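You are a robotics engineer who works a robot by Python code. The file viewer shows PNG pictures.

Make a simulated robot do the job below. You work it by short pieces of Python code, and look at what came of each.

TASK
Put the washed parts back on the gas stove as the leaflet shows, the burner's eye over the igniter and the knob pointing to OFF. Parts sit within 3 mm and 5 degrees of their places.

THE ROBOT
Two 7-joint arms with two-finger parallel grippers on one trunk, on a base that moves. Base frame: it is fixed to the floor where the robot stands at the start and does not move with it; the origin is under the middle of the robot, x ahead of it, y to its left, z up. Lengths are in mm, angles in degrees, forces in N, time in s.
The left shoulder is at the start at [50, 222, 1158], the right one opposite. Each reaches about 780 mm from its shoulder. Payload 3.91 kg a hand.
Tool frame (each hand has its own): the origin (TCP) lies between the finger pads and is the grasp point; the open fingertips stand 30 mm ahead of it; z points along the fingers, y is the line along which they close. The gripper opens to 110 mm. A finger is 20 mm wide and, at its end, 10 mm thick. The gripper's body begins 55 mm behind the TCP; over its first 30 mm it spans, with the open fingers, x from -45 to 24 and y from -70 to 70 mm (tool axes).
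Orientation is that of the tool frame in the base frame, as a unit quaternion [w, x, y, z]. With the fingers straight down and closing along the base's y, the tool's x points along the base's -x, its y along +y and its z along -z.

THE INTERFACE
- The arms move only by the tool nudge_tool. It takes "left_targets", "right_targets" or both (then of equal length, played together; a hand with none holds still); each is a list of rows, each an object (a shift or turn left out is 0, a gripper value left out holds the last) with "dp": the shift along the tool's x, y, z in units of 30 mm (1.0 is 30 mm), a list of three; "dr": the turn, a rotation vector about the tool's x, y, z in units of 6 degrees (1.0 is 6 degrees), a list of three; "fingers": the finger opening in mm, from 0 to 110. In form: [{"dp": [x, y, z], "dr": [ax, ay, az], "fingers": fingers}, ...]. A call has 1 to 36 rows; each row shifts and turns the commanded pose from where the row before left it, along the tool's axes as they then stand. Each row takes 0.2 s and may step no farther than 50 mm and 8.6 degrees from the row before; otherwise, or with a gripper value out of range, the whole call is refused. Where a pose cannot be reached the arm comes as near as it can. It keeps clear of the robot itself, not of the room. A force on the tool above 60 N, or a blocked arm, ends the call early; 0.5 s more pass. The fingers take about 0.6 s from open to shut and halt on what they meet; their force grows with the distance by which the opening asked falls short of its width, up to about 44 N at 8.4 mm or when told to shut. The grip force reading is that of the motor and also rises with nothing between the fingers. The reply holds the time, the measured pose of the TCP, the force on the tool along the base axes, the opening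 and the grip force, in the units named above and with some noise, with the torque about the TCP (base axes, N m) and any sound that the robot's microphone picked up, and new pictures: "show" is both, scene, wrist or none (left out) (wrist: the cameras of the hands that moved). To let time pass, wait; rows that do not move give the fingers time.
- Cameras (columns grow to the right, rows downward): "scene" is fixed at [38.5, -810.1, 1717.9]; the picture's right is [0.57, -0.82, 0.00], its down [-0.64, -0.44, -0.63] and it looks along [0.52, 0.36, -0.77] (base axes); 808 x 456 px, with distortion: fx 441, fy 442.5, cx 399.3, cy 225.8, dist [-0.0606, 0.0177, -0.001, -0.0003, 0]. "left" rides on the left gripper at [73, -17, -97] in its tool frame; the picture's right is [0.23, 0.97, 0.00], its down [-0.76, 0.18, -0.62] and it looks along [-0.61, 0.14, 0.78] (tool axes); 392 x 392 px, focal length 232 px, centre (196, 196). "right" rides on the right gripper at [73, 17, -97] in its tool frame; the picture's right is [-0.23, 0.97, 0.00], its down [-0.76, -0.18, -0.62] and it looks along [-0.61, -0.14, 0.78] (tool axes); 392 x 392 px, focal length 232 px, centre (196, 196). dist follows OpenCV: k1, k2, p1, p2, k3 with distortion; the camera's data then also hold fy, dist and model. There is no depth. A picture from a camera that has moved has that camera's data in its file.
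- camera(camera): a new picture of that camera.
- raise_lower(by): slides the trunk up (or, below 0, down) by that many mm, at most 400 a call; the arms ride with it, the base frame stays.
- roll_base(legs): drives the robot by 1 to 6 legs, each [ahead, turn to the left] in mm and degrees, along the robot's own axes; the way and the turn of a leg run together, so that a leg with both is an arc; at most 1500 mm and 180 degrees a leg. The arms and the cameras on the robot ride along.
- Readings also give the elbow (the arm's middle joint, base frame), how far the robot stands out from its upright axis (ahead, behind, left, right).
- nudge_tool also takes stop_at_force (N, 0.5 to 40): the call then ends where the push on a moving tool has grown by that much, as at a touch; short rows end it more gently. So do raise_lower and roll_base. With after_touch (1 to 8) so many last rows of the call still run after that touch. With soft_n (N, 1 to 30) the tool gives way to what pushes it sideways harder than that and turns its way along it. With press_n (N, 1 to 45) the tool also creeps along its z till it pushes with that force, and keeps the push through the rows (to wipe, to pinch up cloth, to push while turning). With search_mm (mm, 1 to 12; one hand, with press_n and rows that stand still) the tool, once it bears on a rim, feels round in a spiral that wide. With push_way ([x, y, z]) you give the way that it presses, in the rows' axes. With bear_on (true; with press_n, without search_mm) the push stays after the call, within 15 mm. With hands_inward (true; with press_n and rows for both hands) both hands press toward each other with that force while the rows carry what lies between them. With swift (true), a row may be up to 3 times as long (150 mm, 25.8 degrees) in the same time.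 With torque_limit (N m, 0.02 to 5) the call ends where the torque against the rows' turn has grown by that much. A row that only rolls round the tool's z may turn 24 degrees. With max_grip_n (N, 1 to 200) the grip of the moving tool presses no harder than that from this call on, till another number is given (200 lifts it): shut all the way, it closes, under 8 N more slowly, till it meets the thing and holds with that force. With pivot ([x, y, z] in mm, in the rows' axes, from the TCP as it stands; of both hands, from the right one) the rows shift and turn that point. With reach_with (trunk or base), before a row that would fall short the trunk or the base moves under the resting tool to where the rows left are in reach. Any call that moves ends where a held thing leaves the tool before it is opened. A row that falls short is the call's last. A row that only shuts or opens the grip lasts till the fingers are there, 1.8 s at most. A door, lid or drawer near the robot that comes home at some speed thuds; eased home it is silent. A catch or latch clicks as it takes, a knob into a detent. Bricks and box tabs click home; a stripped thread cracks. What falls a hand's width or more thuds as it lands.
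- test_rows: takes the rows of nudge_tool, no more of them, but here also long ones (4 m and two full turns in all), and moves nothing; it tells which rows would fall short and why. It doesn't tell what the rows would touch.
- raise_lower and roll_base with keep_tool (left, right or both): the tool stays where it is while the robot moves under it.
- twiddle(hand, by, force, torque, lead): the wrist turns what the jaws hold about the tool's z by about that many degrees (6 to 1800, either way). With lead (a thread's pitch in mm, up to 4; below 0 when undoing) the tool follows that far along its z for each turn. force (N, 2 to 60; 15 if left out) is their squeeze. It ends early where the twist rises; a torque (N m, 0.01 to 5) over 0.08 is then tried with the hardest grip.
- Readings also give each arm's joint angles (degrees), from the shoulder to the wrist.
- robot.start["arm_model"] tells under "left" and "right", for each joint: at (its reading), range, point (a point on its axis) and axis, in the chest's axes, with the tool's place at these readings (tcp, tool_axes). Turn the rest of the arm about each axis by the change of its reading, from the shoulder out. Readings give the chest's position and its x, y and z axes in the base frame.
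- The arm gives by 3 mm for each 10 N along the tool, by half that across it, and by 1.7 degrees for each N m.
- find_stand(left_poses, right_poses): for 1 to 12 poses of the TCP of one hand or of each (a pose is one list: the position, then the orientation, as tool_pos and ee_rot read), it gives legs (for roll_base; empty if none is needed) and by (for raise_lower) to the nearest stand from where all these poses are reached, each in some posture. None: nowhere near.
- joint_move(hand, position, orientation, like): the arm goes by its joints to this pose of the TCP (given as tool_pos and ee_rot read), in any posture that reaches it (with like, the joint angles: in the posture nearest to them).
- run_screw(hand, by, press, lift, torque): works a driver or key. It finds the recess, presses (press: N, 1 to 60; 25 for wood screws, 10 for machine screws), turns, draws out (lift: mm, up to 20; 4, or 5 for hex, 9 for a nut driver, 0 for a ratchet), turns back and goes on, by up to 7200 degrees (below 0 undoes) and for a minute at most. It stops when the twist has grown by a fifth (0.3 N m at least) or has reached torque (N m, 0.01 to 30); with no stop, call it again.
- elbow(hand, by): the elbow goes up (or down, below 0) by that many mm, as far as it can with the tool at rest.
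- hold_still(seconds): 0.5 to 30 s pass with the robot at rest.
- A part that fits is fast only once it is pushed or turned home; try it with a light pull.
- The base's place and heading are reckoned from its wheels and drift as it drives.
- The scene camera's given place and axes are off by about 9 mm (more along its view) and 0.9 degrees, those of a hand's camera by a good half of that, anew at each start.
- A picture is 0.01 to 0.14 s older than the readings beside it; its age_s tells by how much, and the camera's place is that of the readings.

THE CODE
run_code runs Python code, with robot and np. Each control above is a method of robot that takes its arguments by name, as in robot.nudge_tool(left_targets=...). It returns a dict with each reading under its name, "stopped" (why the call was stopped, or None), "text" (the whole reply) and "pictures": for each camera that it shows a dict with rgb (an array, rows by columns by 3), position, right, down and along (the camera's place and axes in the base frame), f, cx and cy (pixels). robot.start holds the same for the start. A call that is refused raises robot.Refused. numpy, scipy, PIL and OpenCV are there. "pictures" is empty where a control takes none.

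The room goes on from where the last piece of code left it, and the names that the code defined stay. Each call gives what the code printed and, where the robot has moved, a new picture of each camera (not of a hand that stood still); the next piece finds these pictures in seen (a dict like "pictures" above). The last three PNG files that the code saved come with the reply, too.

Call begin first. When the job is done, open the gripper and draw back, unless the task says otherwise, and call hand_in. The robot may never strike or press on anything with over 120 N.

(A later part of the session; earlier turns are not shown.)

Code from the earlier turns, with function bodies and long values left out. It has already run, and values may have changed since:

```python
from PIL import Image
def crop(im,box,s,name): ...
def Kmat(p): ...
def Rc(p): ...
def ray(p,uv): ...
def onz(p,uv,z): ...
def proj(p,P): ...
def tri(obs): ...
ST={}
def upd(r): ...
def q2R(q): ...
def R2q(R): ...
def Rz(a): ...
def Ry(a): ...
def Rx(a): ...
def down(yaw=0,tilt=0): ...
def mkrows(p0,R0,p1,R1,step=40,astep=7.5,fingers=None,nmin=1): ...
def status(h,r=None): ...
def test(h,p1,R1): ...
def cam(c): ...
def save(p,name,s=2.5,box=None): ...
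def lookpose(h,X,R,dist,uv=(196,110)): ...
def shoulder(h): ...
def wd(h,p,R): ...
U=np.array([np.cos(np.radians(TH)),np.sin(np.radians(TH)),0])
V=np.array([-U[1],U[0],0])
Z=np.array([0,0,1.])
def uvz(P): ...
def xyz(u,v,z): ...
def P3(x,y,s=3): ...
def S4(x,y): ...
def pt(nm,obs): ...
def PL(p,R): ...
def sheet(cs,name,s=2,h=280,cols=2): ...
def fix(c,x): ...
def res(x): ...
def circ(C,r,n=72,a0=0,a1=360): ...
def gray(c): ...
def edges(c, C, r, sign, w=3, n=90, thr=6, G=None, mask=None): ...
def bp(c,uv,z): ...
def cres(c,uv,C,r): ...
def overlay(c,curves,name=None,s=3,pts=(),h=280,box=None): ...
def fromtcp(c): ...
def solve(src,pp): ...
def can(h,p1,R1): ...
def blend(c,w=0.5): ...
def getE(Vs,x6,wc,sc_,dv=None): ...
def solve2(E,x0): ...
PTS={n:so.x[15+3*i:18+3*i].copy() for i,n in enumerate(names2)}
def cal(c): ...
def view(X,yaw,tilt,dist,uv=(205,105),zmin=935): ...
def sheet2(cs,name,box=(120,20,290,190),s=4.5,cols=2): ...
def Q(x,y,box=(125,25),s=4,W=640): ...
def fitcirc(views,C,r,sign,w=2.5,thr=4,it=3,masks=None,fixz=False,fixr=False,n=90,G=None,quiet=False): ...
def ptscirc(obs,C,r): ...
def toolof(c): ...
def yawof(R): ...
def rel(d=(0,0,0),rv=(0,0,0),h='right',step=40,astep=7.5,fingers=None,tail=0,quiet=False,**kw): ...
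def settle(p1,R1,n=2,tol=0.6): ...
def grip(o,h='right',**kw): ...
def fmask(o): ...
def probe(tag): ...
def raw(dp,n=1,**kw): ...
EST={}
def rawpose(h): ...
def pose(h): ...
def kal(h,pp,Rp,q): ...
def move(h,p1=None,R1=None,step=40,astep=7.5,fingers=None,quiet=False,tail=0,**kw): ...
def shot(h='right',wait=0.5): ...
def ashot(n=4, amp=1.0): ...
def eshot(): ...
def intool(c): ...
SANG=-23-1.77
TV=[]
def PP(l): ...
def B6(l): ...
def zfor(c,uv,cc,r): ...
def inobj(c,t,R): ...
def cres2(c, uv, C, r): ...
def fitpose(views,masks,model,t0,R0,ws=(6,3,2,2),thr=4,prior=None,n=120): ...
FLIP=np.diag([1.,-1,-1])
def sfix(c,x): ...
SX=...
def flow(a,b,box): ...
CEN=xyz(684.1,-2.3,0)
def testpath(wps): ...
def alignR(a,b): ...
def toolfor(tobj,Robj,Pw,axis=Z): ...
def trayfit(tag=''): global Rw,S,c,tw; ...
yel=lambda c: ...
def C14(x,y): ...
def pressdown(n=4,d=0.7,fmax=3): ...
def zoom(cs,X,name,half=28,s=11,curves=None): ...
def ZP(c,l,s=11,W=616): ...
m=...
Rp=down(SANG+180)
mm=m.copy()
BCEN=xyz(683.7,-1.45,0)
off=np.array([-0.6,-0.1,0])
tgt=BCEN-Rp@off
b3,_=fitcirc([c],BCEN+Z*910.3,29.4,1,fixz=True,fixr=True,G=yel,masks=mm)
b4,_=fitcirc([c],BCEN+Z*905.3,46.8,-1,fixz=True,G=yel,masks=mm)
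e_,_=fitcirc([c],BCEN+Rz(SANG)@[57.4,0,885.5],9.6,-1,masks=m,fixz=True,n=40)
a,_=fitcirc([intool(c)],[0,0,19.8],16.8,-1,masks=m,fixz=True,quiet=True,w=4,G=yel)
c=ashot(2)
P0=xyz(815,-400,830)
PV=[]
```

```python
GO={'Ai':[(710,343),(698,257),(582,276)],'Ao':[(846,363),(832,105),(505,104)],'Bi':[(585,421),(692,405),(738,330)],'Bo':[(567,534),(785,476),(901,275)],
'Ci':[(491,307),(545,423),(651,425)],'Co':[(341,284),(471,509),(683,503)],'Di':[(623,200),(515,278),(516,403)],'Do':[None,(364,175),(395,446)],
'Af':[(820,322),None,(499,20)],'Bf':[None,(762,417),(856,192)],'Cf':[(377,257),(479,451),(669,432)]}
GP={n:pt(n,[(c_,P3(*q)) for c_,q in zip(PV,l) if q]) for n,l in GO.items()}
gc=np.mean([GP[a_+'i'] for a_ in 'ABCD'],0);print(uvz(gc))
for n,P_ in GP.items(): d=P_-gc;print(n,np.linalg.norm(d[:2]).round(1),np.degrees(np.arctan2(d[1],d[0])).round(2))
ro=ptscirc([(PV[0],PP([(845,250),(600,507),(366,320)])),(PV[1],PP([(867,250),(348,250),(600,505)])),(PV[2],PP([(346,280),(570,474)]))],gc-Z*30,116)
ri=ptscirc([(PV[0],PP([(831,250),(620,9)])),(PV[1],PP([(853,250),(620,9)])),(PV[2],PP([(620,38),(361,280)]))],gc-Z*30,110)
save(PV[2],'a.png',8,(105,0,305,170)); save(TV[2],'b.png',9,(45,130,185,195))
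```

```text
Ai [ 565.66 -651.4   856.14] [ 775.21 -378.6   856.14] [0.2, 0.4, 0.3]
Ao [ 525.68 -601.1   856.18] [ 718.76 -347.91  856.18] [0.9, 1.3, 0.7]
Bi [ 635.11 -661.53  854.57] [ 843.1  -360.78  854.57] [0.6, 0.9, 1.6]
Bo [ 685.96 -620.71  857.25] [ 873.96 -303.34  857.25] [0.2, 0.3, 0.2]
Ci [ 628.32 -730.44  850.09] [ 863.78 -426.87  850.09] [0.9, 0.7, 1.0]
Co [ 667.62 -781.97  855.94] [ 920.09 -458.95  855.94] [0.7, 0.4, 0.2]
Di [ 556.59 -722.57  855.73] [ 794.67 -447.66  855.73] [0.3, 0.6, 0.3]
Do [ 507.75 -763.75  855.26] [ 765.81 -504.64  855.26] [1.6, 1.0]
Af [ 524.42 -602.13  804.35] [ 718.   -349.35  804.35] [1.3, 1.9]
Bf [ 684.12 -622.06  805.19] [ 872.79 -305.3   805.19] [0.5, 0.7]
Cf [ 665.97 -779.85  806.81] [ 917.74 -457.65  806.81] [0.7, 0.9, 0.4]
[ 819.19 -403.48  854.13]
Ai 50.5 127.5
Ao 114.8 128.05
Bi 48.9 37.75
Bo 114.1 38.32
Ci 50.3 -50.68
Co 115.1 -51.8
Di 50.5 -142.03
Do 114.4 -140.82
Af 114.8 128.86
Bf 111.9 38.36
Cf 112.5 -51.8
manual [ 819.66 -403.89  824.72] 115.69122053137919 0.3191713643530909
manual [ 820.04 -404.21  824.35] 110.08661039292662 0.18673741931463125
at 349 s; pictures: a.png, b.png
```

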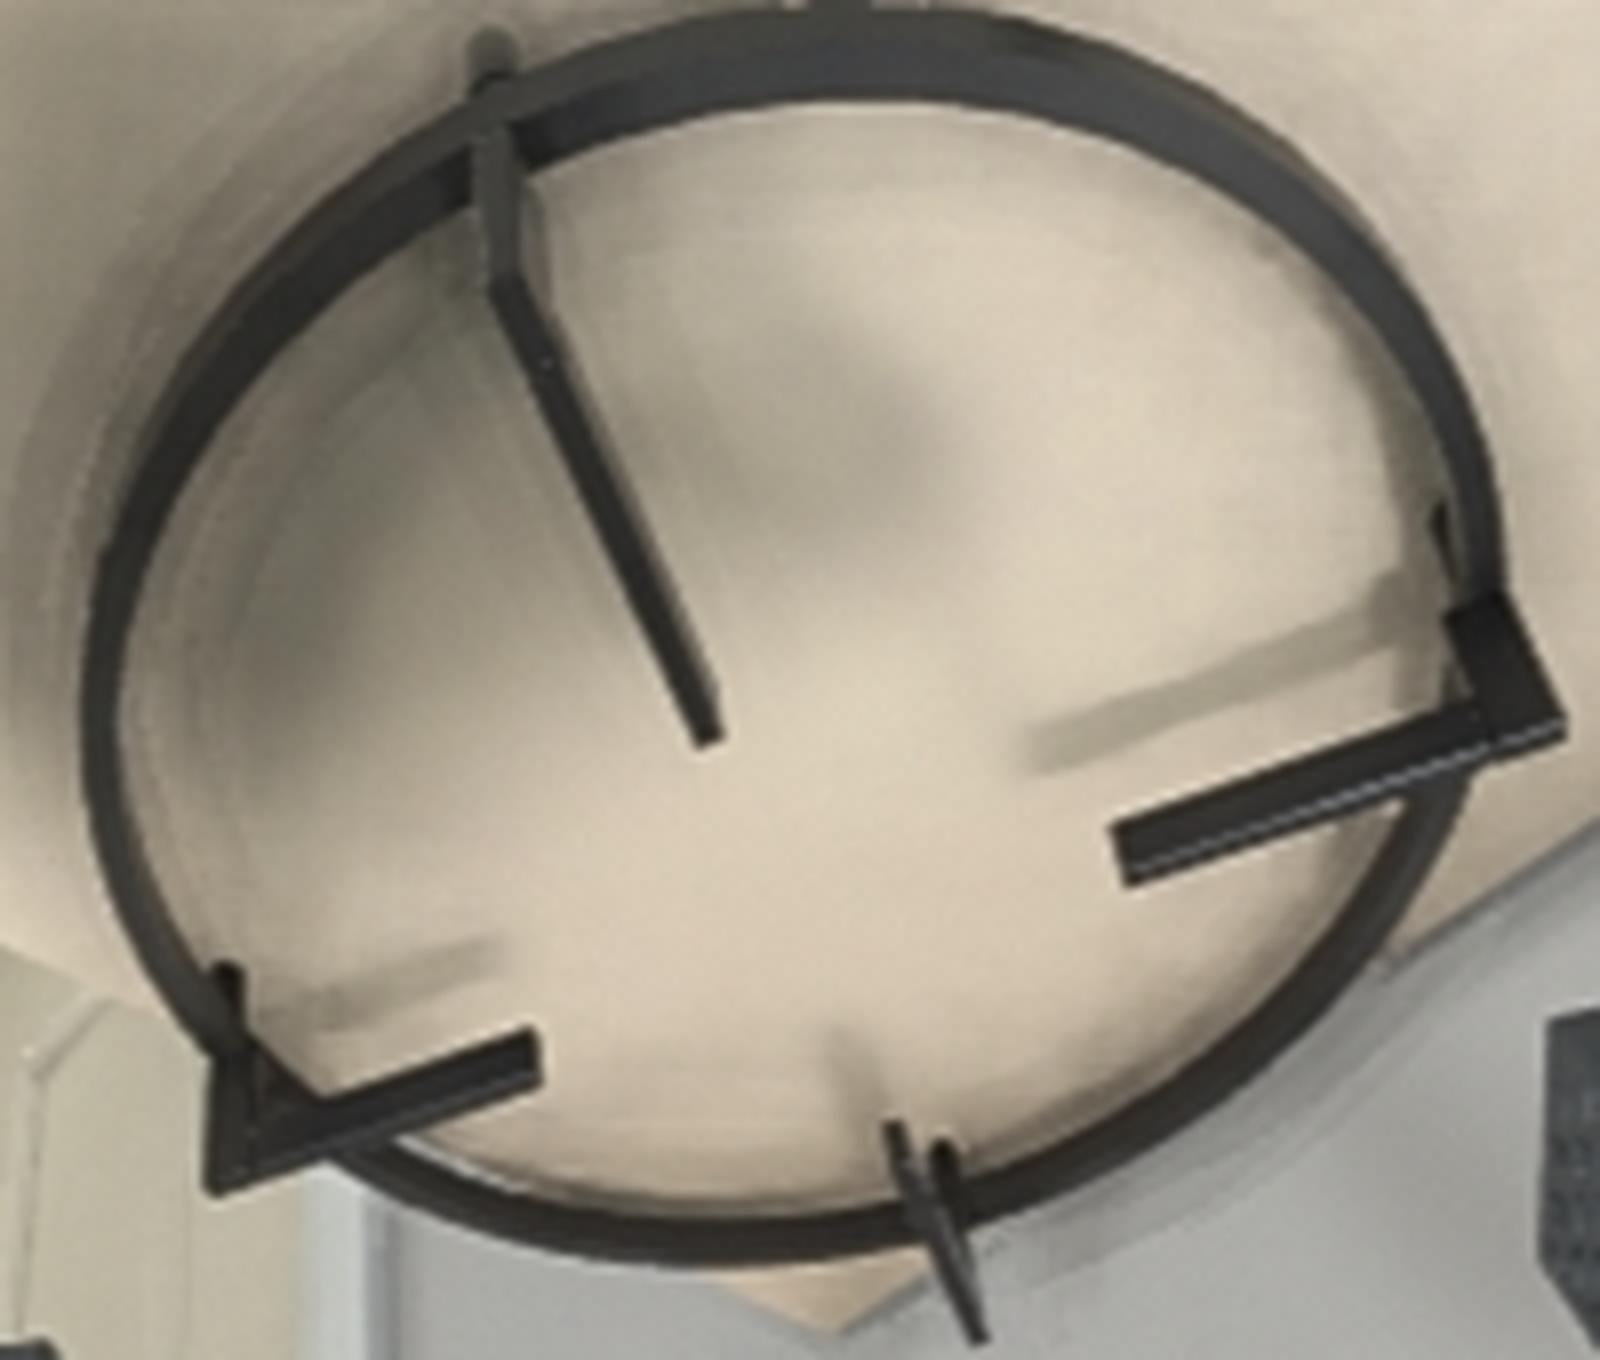

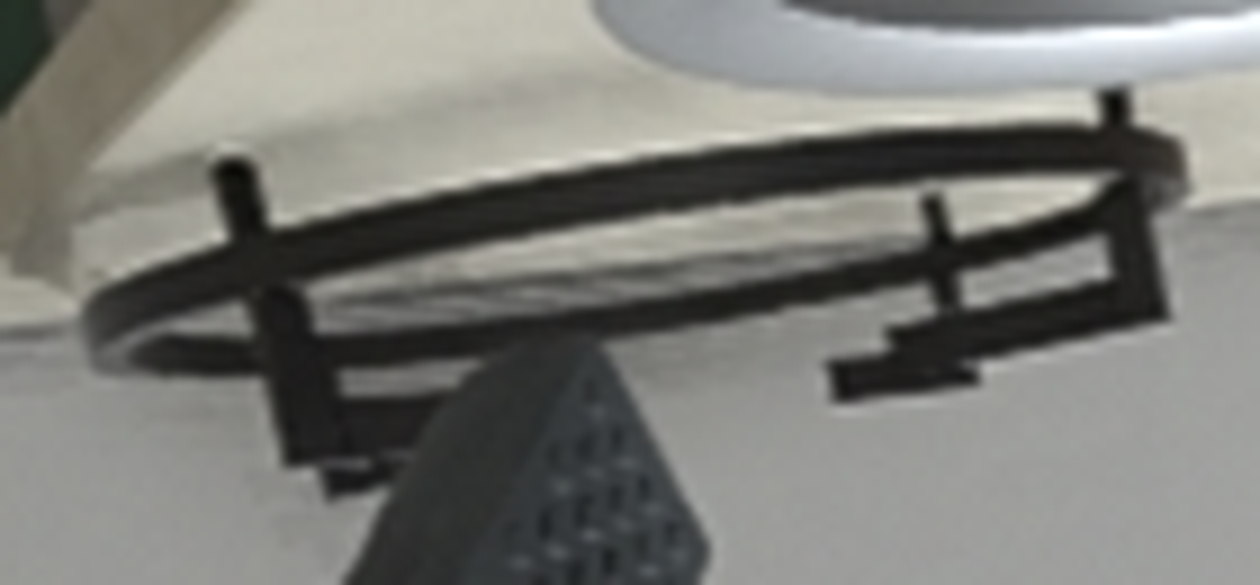

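```python
GRC=xyz(819.5,-403.7,0); GA=128.2
Rg=down(GA-180); g=GRC+Rz(GA)@[61,0,0]
testpath([(g+Z*960,Rg),(g+Z*870,Rg)])
move('right',g+Z*960,Rg,fingers=30)
move('right',g+Z*905,Rg,step=15,stop_at_force=4)
c=ashot(4); m=fmask(30)
def seg(a,b,n): return np.linspace(a,b,n)
def gratecurves():
    cv=[circ([0,0,23],115.8,160),circ([0,0,23],110.1,160)]
    for k_ in range(4):
        R_=Rz(90*k_)
        for y in(-2.2,2.2): cv.append(seg([50,y,54.5],[115,y,54.5],14)@R_.T)
        cv.append(circ([113.1,0,0],3.5,10)@R_.T)
    return cv
GCV=gratecurves()
overlay(inobj(c,GRC+Z*801.5,Rz(GA)),GCV,'a.png');print(ST['right_joint angles'],c['tp']-g)
```

```text
6 every row is in reach
right p [ 558.69 -644.58  959.04] yaw -51.9 z [-0.004, 0.001, -1.0] F [-0.2, -0.6, 0.1] T [-0.01, -0.02, -0.02] open 29.7 grip 0.1 stopped None
right p [ 559.28 -643.22  904.33] yaw -51.9 z [-0.001, 0.0, -1.0] F [-1.2, 0.2, 0.3] T [0.0, 0.0, 0.0] open 29.7 grip 0.1 stopped None
[101.8, 50.6, 105.5, 73.4, 74.8, 68.8, 144.8] [  0.39   1.7  905.09]
at 355 s; pictures: scene, right, a.png
```

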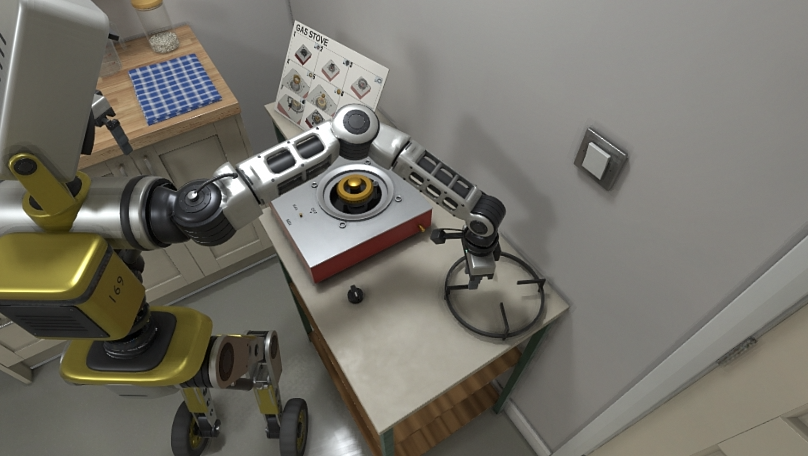

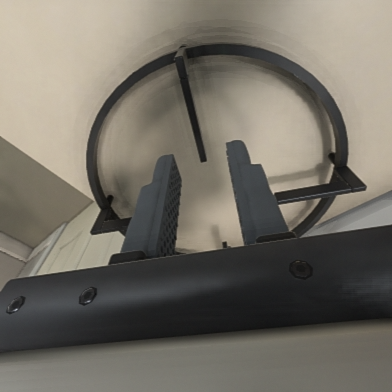

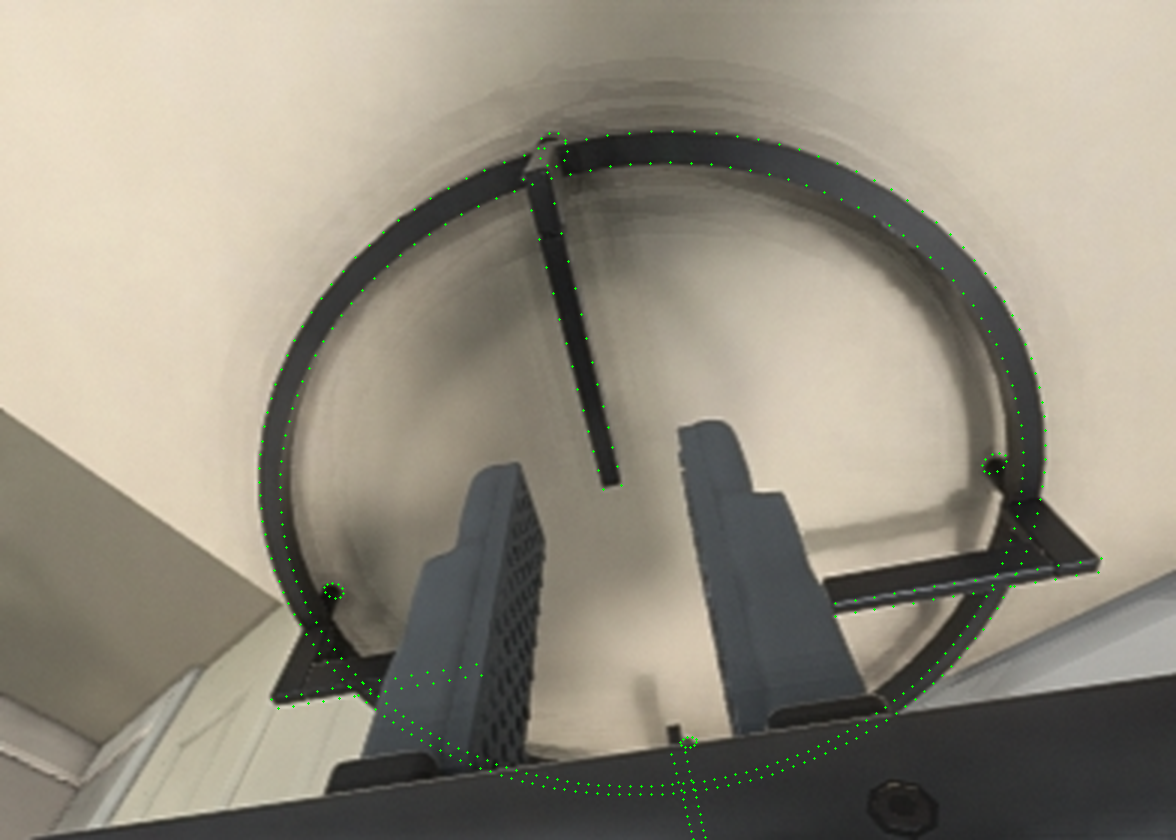

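```python
g=g+Rg@[0,-0.3,0]
move('right',g+Z*897,Rg,fingers=22)
r=move('right',g+Z*870,Rg,step=6,stop_at_force=4)
cpre=eshot()
grip(9);grip(0)
cg=eshot()
rel(Z*20,step=2.5)
r=upd(robot.hold_still(seconds=1.5));print(r['right_mean force'],r['right_ft_torque'])
cl=eshot(); m=fmask(5)
tG0=np.array([-61,0,68.5]);RG0=FLIP.copy()
Image.fromarray(np.vstack([overlay(inobj(intool(k_),tG0,RG0),GCV) for k_ in (cg,cl)])).save('a.png')
```

```text
right p [ 558.8  -643.9   897.06] yaw -51.8 z [-0.0, -0.0, -1.0] F [-0.1, 0.0, 0.0] T [0.01, 0.01, -0.01] open 21.9 grip 0.0 stopped None
right p [ 558.7  -644.23  870.18] yaw -51.7 z [-0.0, -0.0, -1.0] F [-0.4, 0.2, 0.1] T [0.02, 0.03, 0.0] open 21.9 grip 0.0 stopped None
right p [ 558.7  -644.23  870.18] yaw -51.7 z [-0.0, -0.0, -1.0] F [-0.2, 0.1, 0.2] T [0.01, -0.02, 0.01] open 9.6 grip 0.0 stopped None
right p [ 558.7  -644.23  870.18] yaw -51.7 z [-0.0, -0.0, -1.0] F [-0.8, 0.4, 0.2] T [-0.01, 0.01, -0.14] open 4.5 grip 43.4 stopped None
right p [ 558.78 -644.29  889.81] yaw -51.7 z [0.001, -0.0, -1.0] F [-0.4, -0.6, -3.5] T [0.25, 0.12, 0.0] open 4.4 grip 43.8 stopped None
[-0.03, -0.09, -4.21] [0.2, 0.14, -0.03]
at 365 s; pictures: scene, right, a.png
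```

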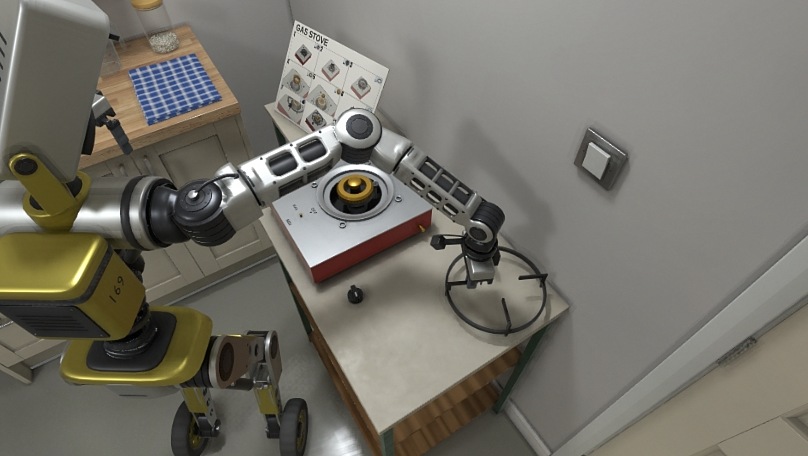

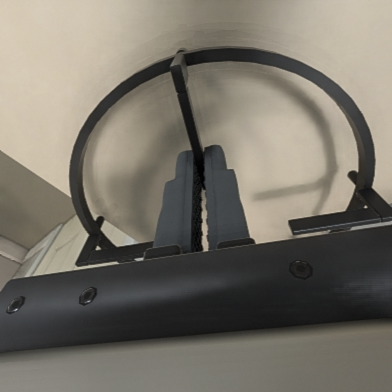

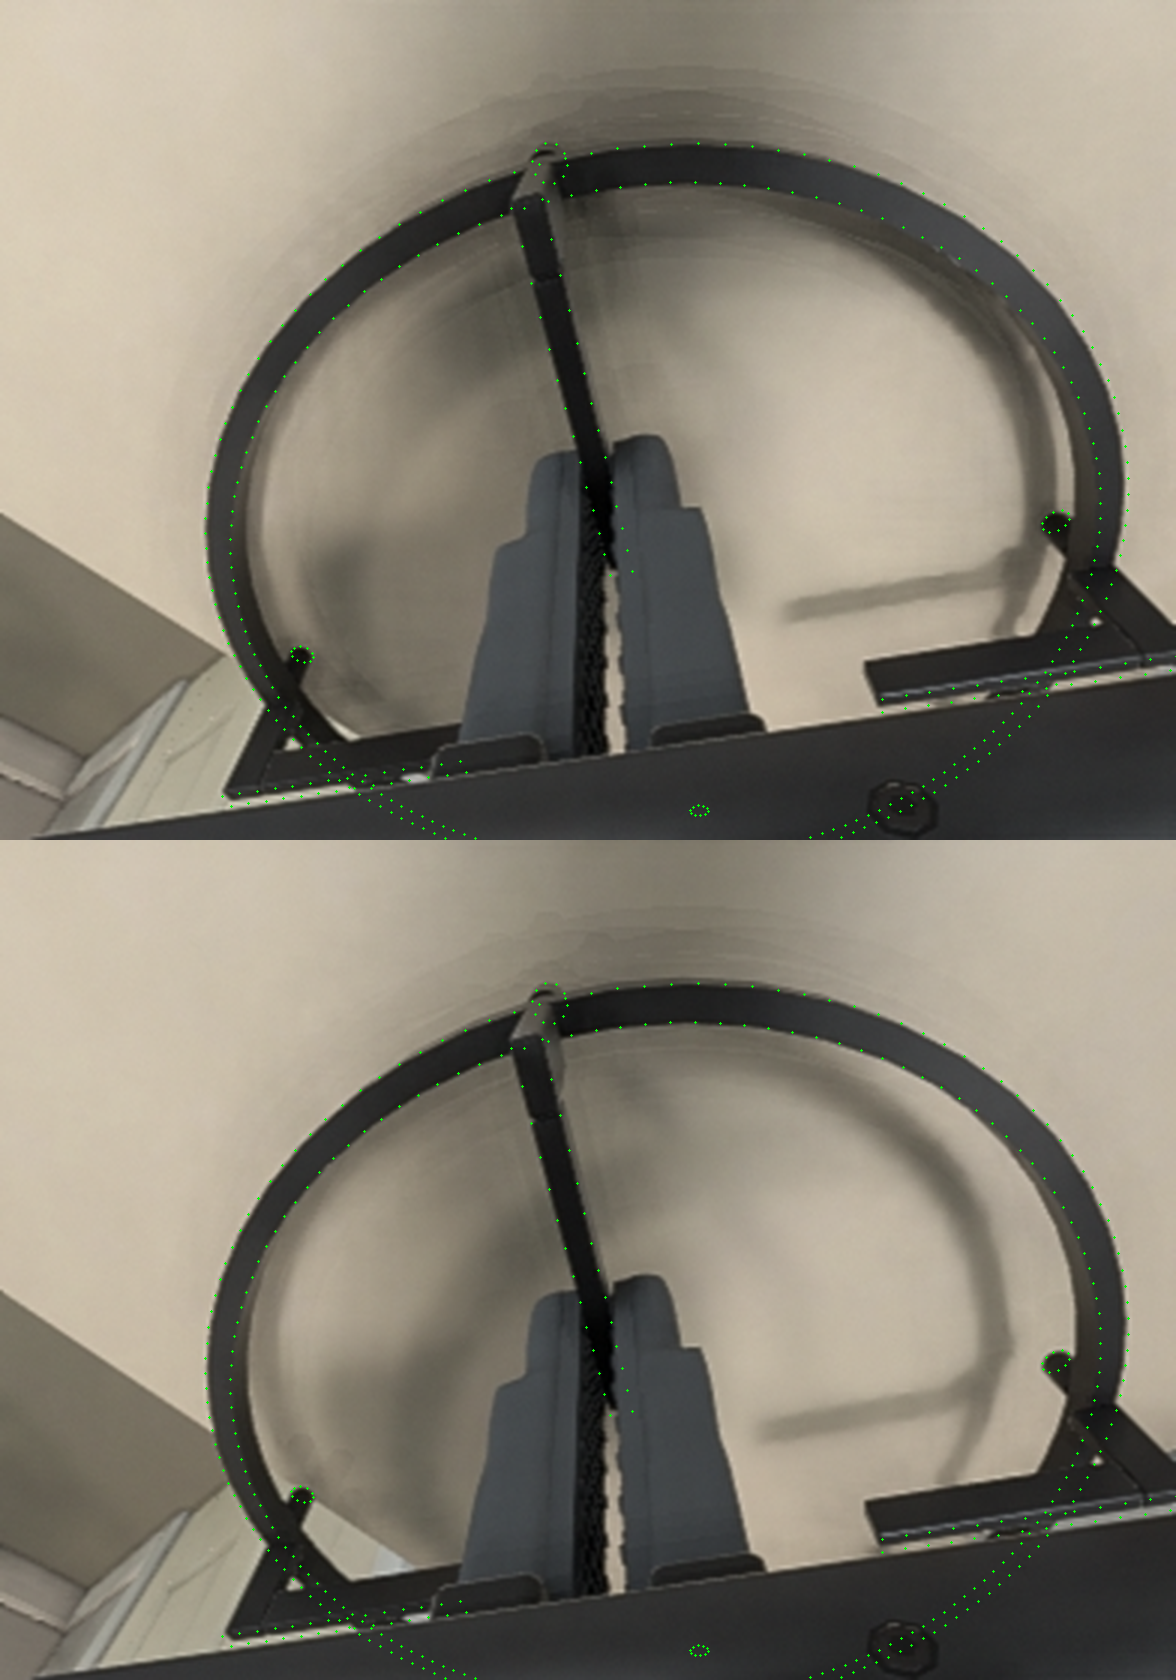

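```python
p,R=pose('right'); move('right',[p[0],p[1],1030],R,step=15)
def gw(u,v,z,ya): R=down(ya); return xyz(u,v,0)-R@[-61,0,0]+Z*z,R
SC4=np.mean([PTS[n] for n in('FL','FR','BL','BR')],0); print(uvz(SC4)); uc,vc=684.2,-2.0
YP=SANG-45+180
W_=[gw(790,-350,1030,-20),gw(750,-270,1030,20),gw(715,-170,1030,60),gw(695,-80,1030,90),gw(uc,vc,1030,YP)]
testpath(W_+[gw(uc,vc,950,YP)])
for p,R in W_:
    r=move('right',p,R,step=15,astep=3.5)
    if r['stopped']: break
c=eshot()
overlay(inobj(intool(c),tG0,RG0),GCV,'a.png');print(ST['right_joint angles'],ST['right_elbow'])
```

```text
right p [ 559.4  -643.51 1029.64] yaw -51.6 z [0.003, -0.0, -1.0] F [-0.4, 0.5, -4.0] T [0.19, 0.14, 0.02] open 4.4 grip 43.9 stopped None
[684.71  -2.5  889.54]
23 every row is in reach
right p [ 532.71 -610.85 1029.28] yaw -19.9 z [0.001, -0.0, -1.0] F [-0.2, 0.3, -4.8] T [0.08, 0.22, -0.01] open 4.4 grip 43.5 stopped None
right p [ 527.37 -562.27 1029.71] yaw 19.9 z [-0.001, -0.0, -1.0] F [0.7, 0.0, -4.1] T [-0.1, 0.19, 0.05] open 4.4 grip 44.4 stopped None
right p [ 562.85 -488.78 1030.31] yaw 59.7 z [0.001, 0.004, -1.0] F [0.6, -0.6, -4.8] T [-0.22, 0.1, 0.01] open 4.4 grip 43.6 stopped None
right p [ 607.59 -406.05 1029.32] yaw 90.1 z [0.001, -0.001, -1.0] F [0.5, -0.6, -4.5] T [-0.23, 0.01, 0.03] open 4.4 grip 43.8 stopped None
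right p [ 650.11 -326.33 1031.05] yaw 110.3 z [-0.004, 0.001, -1.0] F [-0.6, 0.5, -4.4] T [-0.25, -0.11, -0.02] open 4.4 grip 43.9 stopped None
[124.1, -2.9, 112.8, 100.3, 57.2, 67.3, 19.1] [467.6, -129.8, 1324.1]
at 380 s; pictures: scene, right, a.png
```

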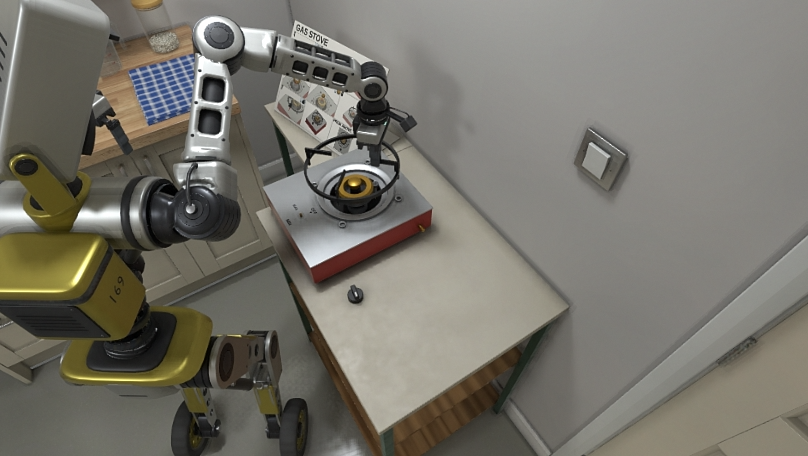

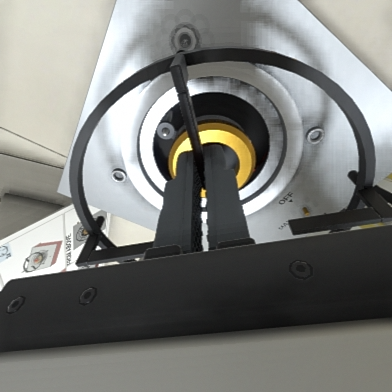

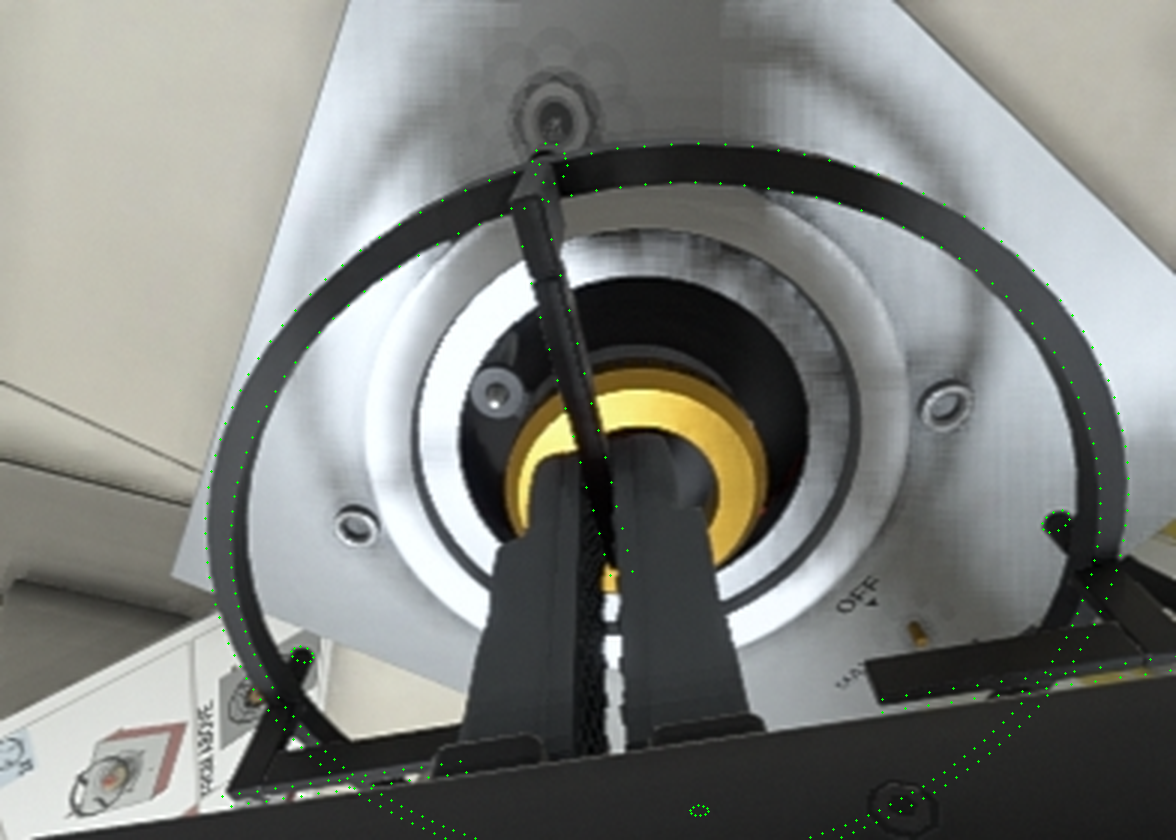

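```python
c=ashot(4)
p,R=gw(uc,vc,1000,YP); move('right',p,R,step=10)
p,R=gw(uc,vc,965.5,YP); move('right',p,R,step=6,stop_at_force=3)
c=ashot(6)
FEET=[tG0+RG0@Rz(90*k_)@[113.1,0,0] for k_ in range(4)]
for f_ in FEET: print(uvz(c['tp']+c['tR']@f_))
for n in('BR','FR','FL','BL'): print(n,uvz(PTS[n]))
cvs=[circ(PTS[n],r_,24) for n in('BR','FR','FL','BL') for r_ in(6,10)]+[circ(c['tp']+c['tR']@f_,3.5,12) for f_ in FEET]
ims=[]
for n in('BR','FR','BL'):
    q=np.round(proj(c,PTS[n])[0]).astype(int); box=(q[0]-22,q[1]-22,q[0]+22,q[1]+22)
    ims.append(np.vstack([overlay(c,cvs,s=11,box=box),overlay(c,[],s=11,box=box)]))
Image.fromarray(np.hstack(ims)).save('a.png')
S=fix(cam('scene'),SX);save(S,'b.png',8,(290,130,420,250))
```

```text
right p [ 650.03 -326.33 1000.05] yaw 110.2 z [-0.0, -0.001, -1.0] F [0.6, -0.3, -3.9] T [-0.24, -0.06, 0.01] open 4.4 grip 44.5 stopped None
right p [ 650.14 -326.29  965.33] yaw 110.2 z [-0.0, -0.001, -1.0] F [0.9, 0.3, -4.2] T [-0.25, -0.08, 0.03] open 4.4 grip 44.3 stopped None
[761.43 -83.69 897.14]
[766.46  76.18 896.52]
[606.59  81.21 896.35]
[601.56 -78.66 896.96]
BR [762.3  -84.92 889.33]
FR [601.95 -80.02 889.59]
FL [607.05  79.88 889.99]
BL [767.53  75.04 889.24]
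at 389 s; pictures: scene, right, a.png, b.png
```

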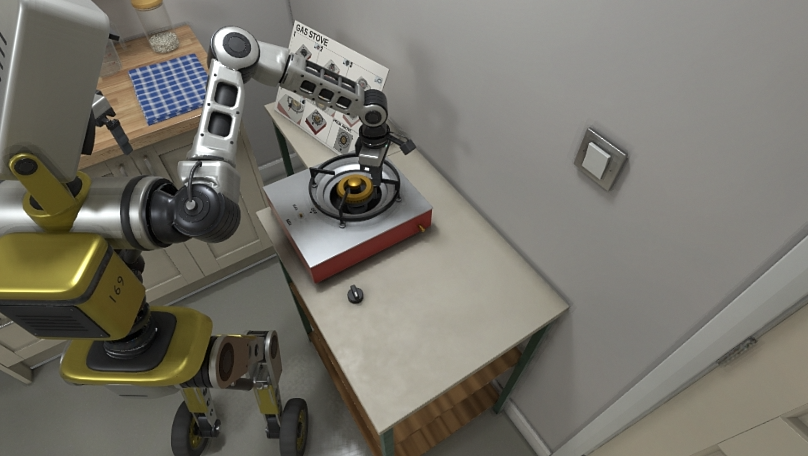

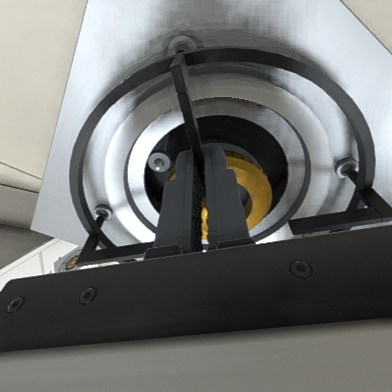

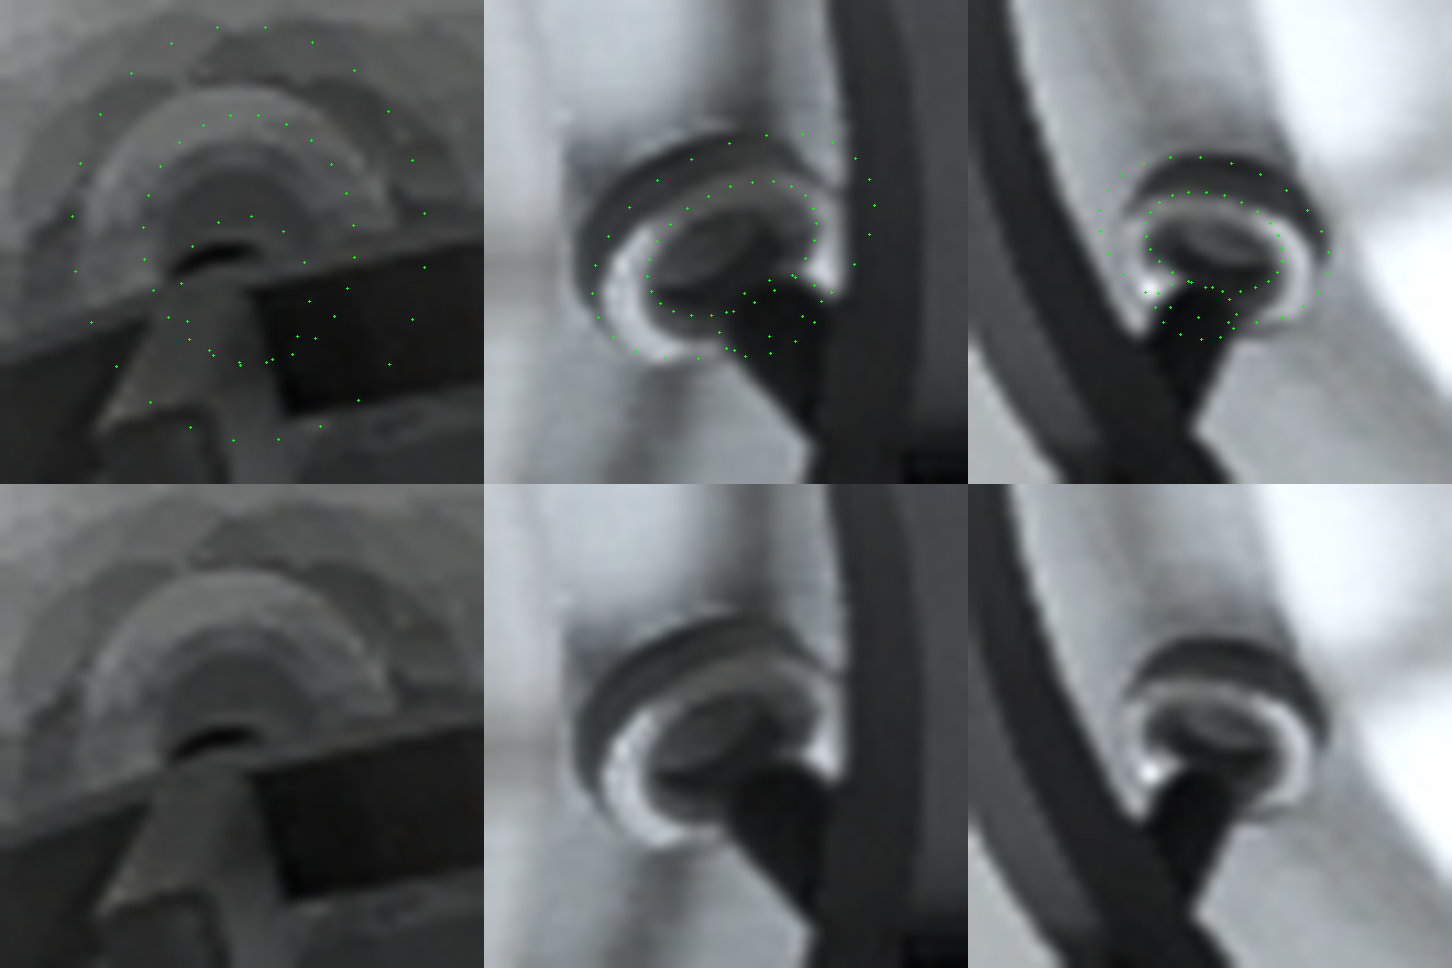

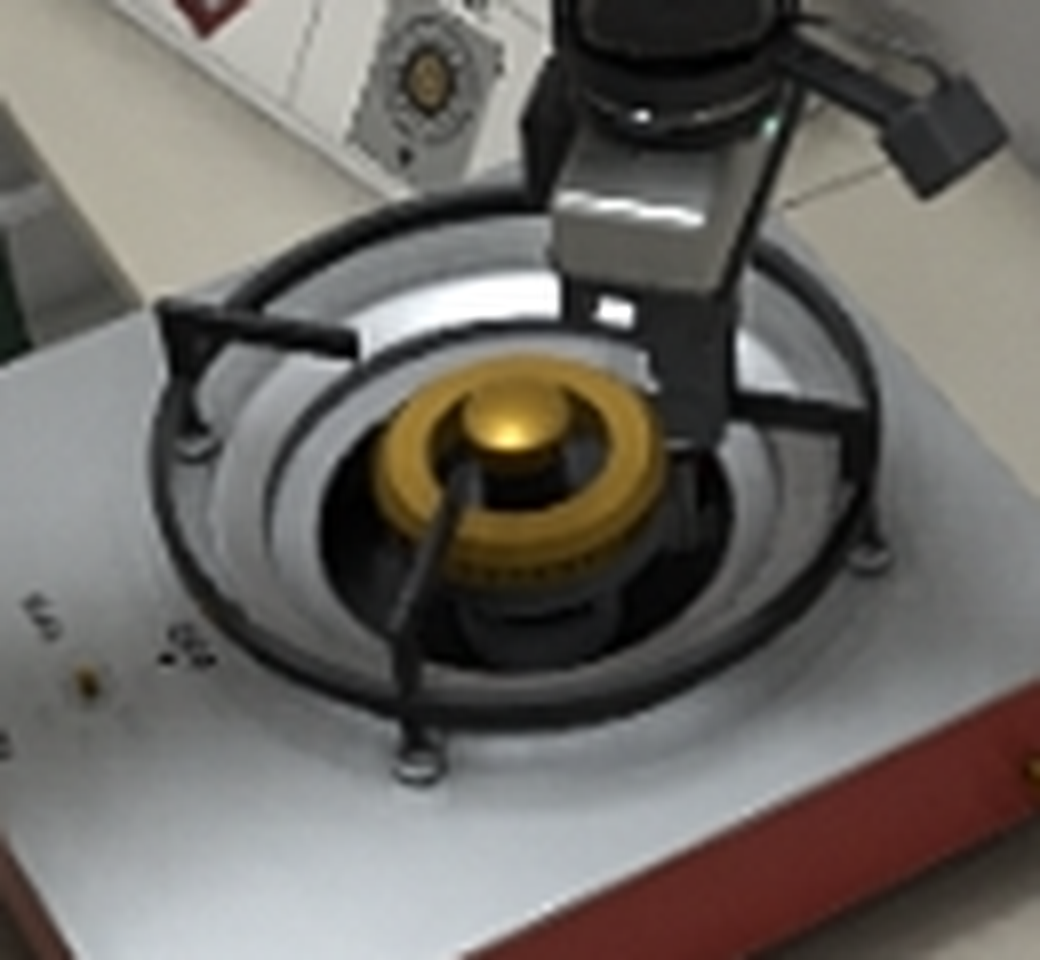

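```python
raw(U*0.2-V*0.6)
raw([0,0,-17],n=17,stop_at_force=6); EST.pop('right',None); status('right')
pressdown(5,0.6,2.0)
c=cal(shot())
ims=[]
for n in('BR','FR','BL'):
    q=np.round(proj(c,PTS[n])[0]).astype(int); box=(q[0]-22,q[1]-22,q[0]+22,q[1]+22)
    ims.append(overlay(c,[],s=11,box=box))
Image.fromarray(np.hstack(ims)).save('a.png')
S=fix(cam('scene'),SX);save(S,'b.png',8,(290,130,420,250))
```

```text
right p [ 650.  -328.9  955.7] yaw 110.2 z [-0.004, 0.001, -1.0] F [0.3, 0.7, -1.9] T [-0.25, -0.14, -0.04] open 4.4 grip 44.2 stopped stopped in row 14 (right hand): the force on the tool changed by as much as was asked; the commanded pose now lies on the row's line, as far along as the tool got
[649.9, -327.5, 954.0] [0.15, -0.25, -2.87] [-0.01, -0.03, 0.01]
[650.0, -327.5, 954.0] [0.01, -0.09, -0.11] [-0.02, -0.01, -0.01]
[650.0, -327.5, 954.0] [-0.04, 0.19, 0.05] [-0.06, -0.07, 0.03]
[650.0, -327.5, 954.0] [-0.17, -0.03, 2.35] [-0.05, -0.07, 0.03]
at 396 s; pictures: scene, right, a.png, b.png
```

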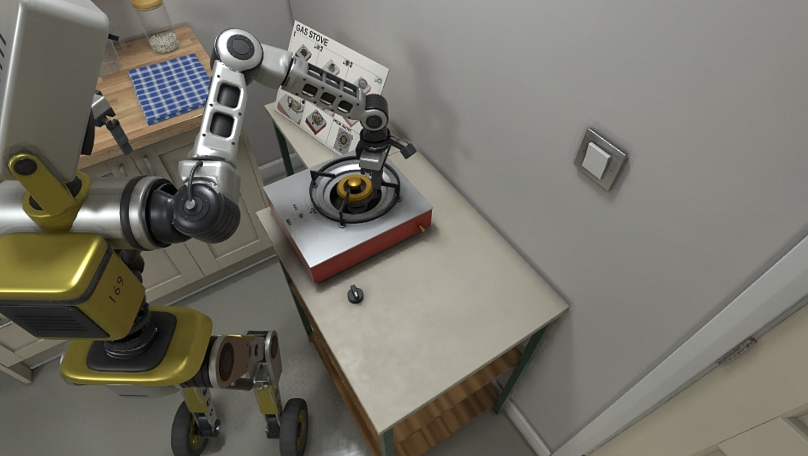

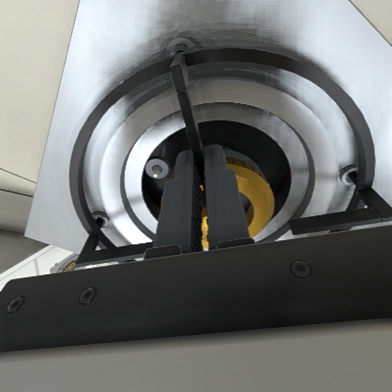

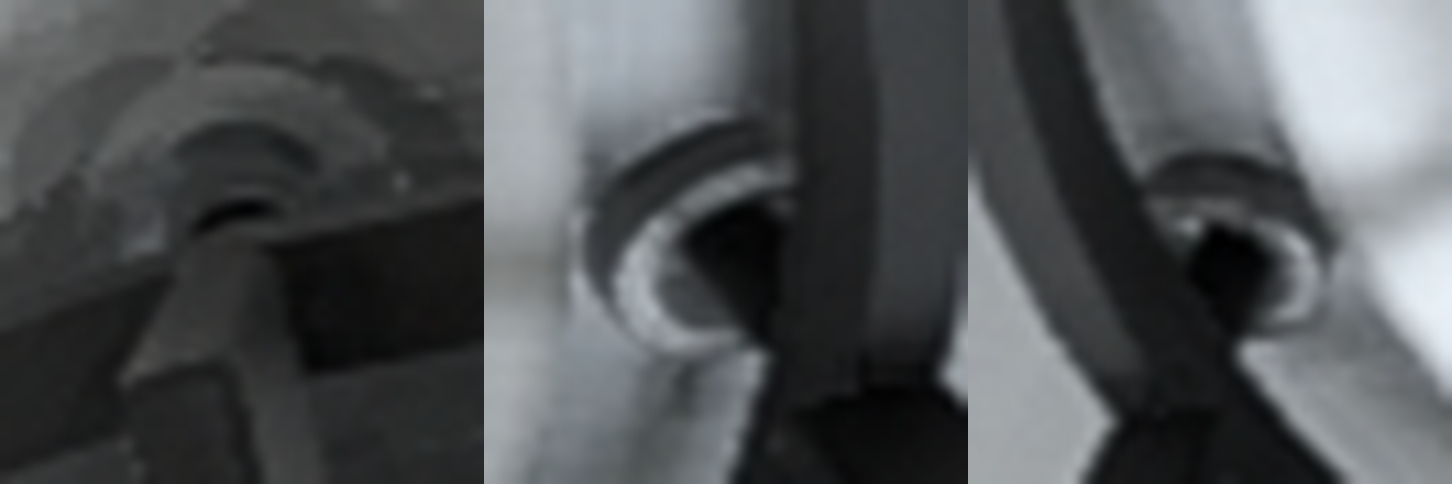

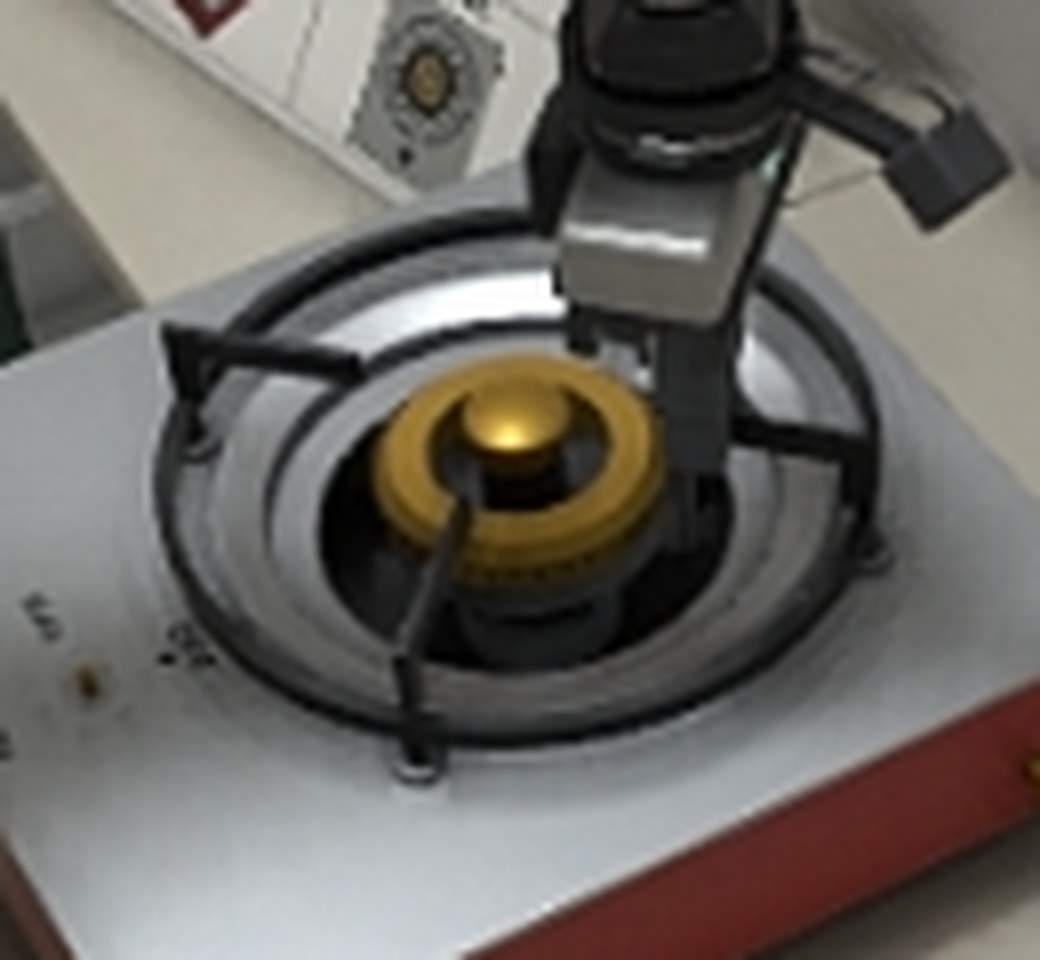

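```python
raw([0,0,0.7]); grip(22)
EST.pop('right',None)
rel(Z*35,step=7); rel(Z*60,fingers=110)
move('right',CEN+Z*1090,down(120))
c=ashot(2)
overlay(inobj(c,xyz(684.3,-2.1,885.3),Rz(SANG+45)),GCV,'a.png')
print(ST['right_joint angles'],ST['right_elbow'])
STEM=PTS['stem']; KN=xyz(540,-237,0)
for ya in (SANG,SANG+180):
    testpath([(np.r_[STEM[:2],1020],down(ya if ya>0 else 60)),(np.r_[STEM[:2],1000],down(ya)),(np.r_[STEM[:2],925],down(ya))])
testpath([(KN+Z*1020,down(65)),(KN+Z*845,down(65))])
```

```text
right p [ 650.1 -327.6  954.1] yaw 110.2 z [-0.004, 0.001, -1.0] F [0.3, 0.1, -0.5] T [0.0, 0.0, -0.03] open 21.6 grip 0.0 stopped None
right p [ 649.95 -327.38  988.58] yaw 110.2 z [-0.004, 0.001, -1.0] F [0.0, 0.6, -0.3] T [0.03, 0.03, -0.03] open 21.6 grip 0.0 stopped None
right p [ 649.67 -327.94 1049.04] yaw 110.2 z [-0.001, -0.003, -1.0] F [-0.8, -0.8, 0.2] T [0.02, 0.01, 0.01] open 110.1 grip 0.0 stopped None
right p [ 628.81 -269.3  1089.27] yaw 120.2 z [0.0, -0.002, -1.0] F [0.0, 0.0, 0.2] T [0.0, 0.01, -0.01] open 110.1 grip 0.0 stopped None
[130.7, -14.8, 112.3, 103.5, 52.7, 73.9, 17.2] [410.3, -92.7, 1347.3]
21 right hand would fall short: row 5, 6, 7, 8 (row 5: the arm would meet the robot's body; short by 21.0 mm and 8.0 degrees; another posture of the arm reaches the last pose; with reach_with the robot looks for a place from which the rows are in reach)
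8 right hand would fall short: row 3, 4, 5 (row 3: the arm would meet the robot's body; short by 20.0 mm and 4.0 degrees; another posture of the arm reaches the last pose; with reach_with the robot looks for a place from which the rows are in reach)
11 every row is in reach
at 403 s; pictures: scene, right, a.png
```

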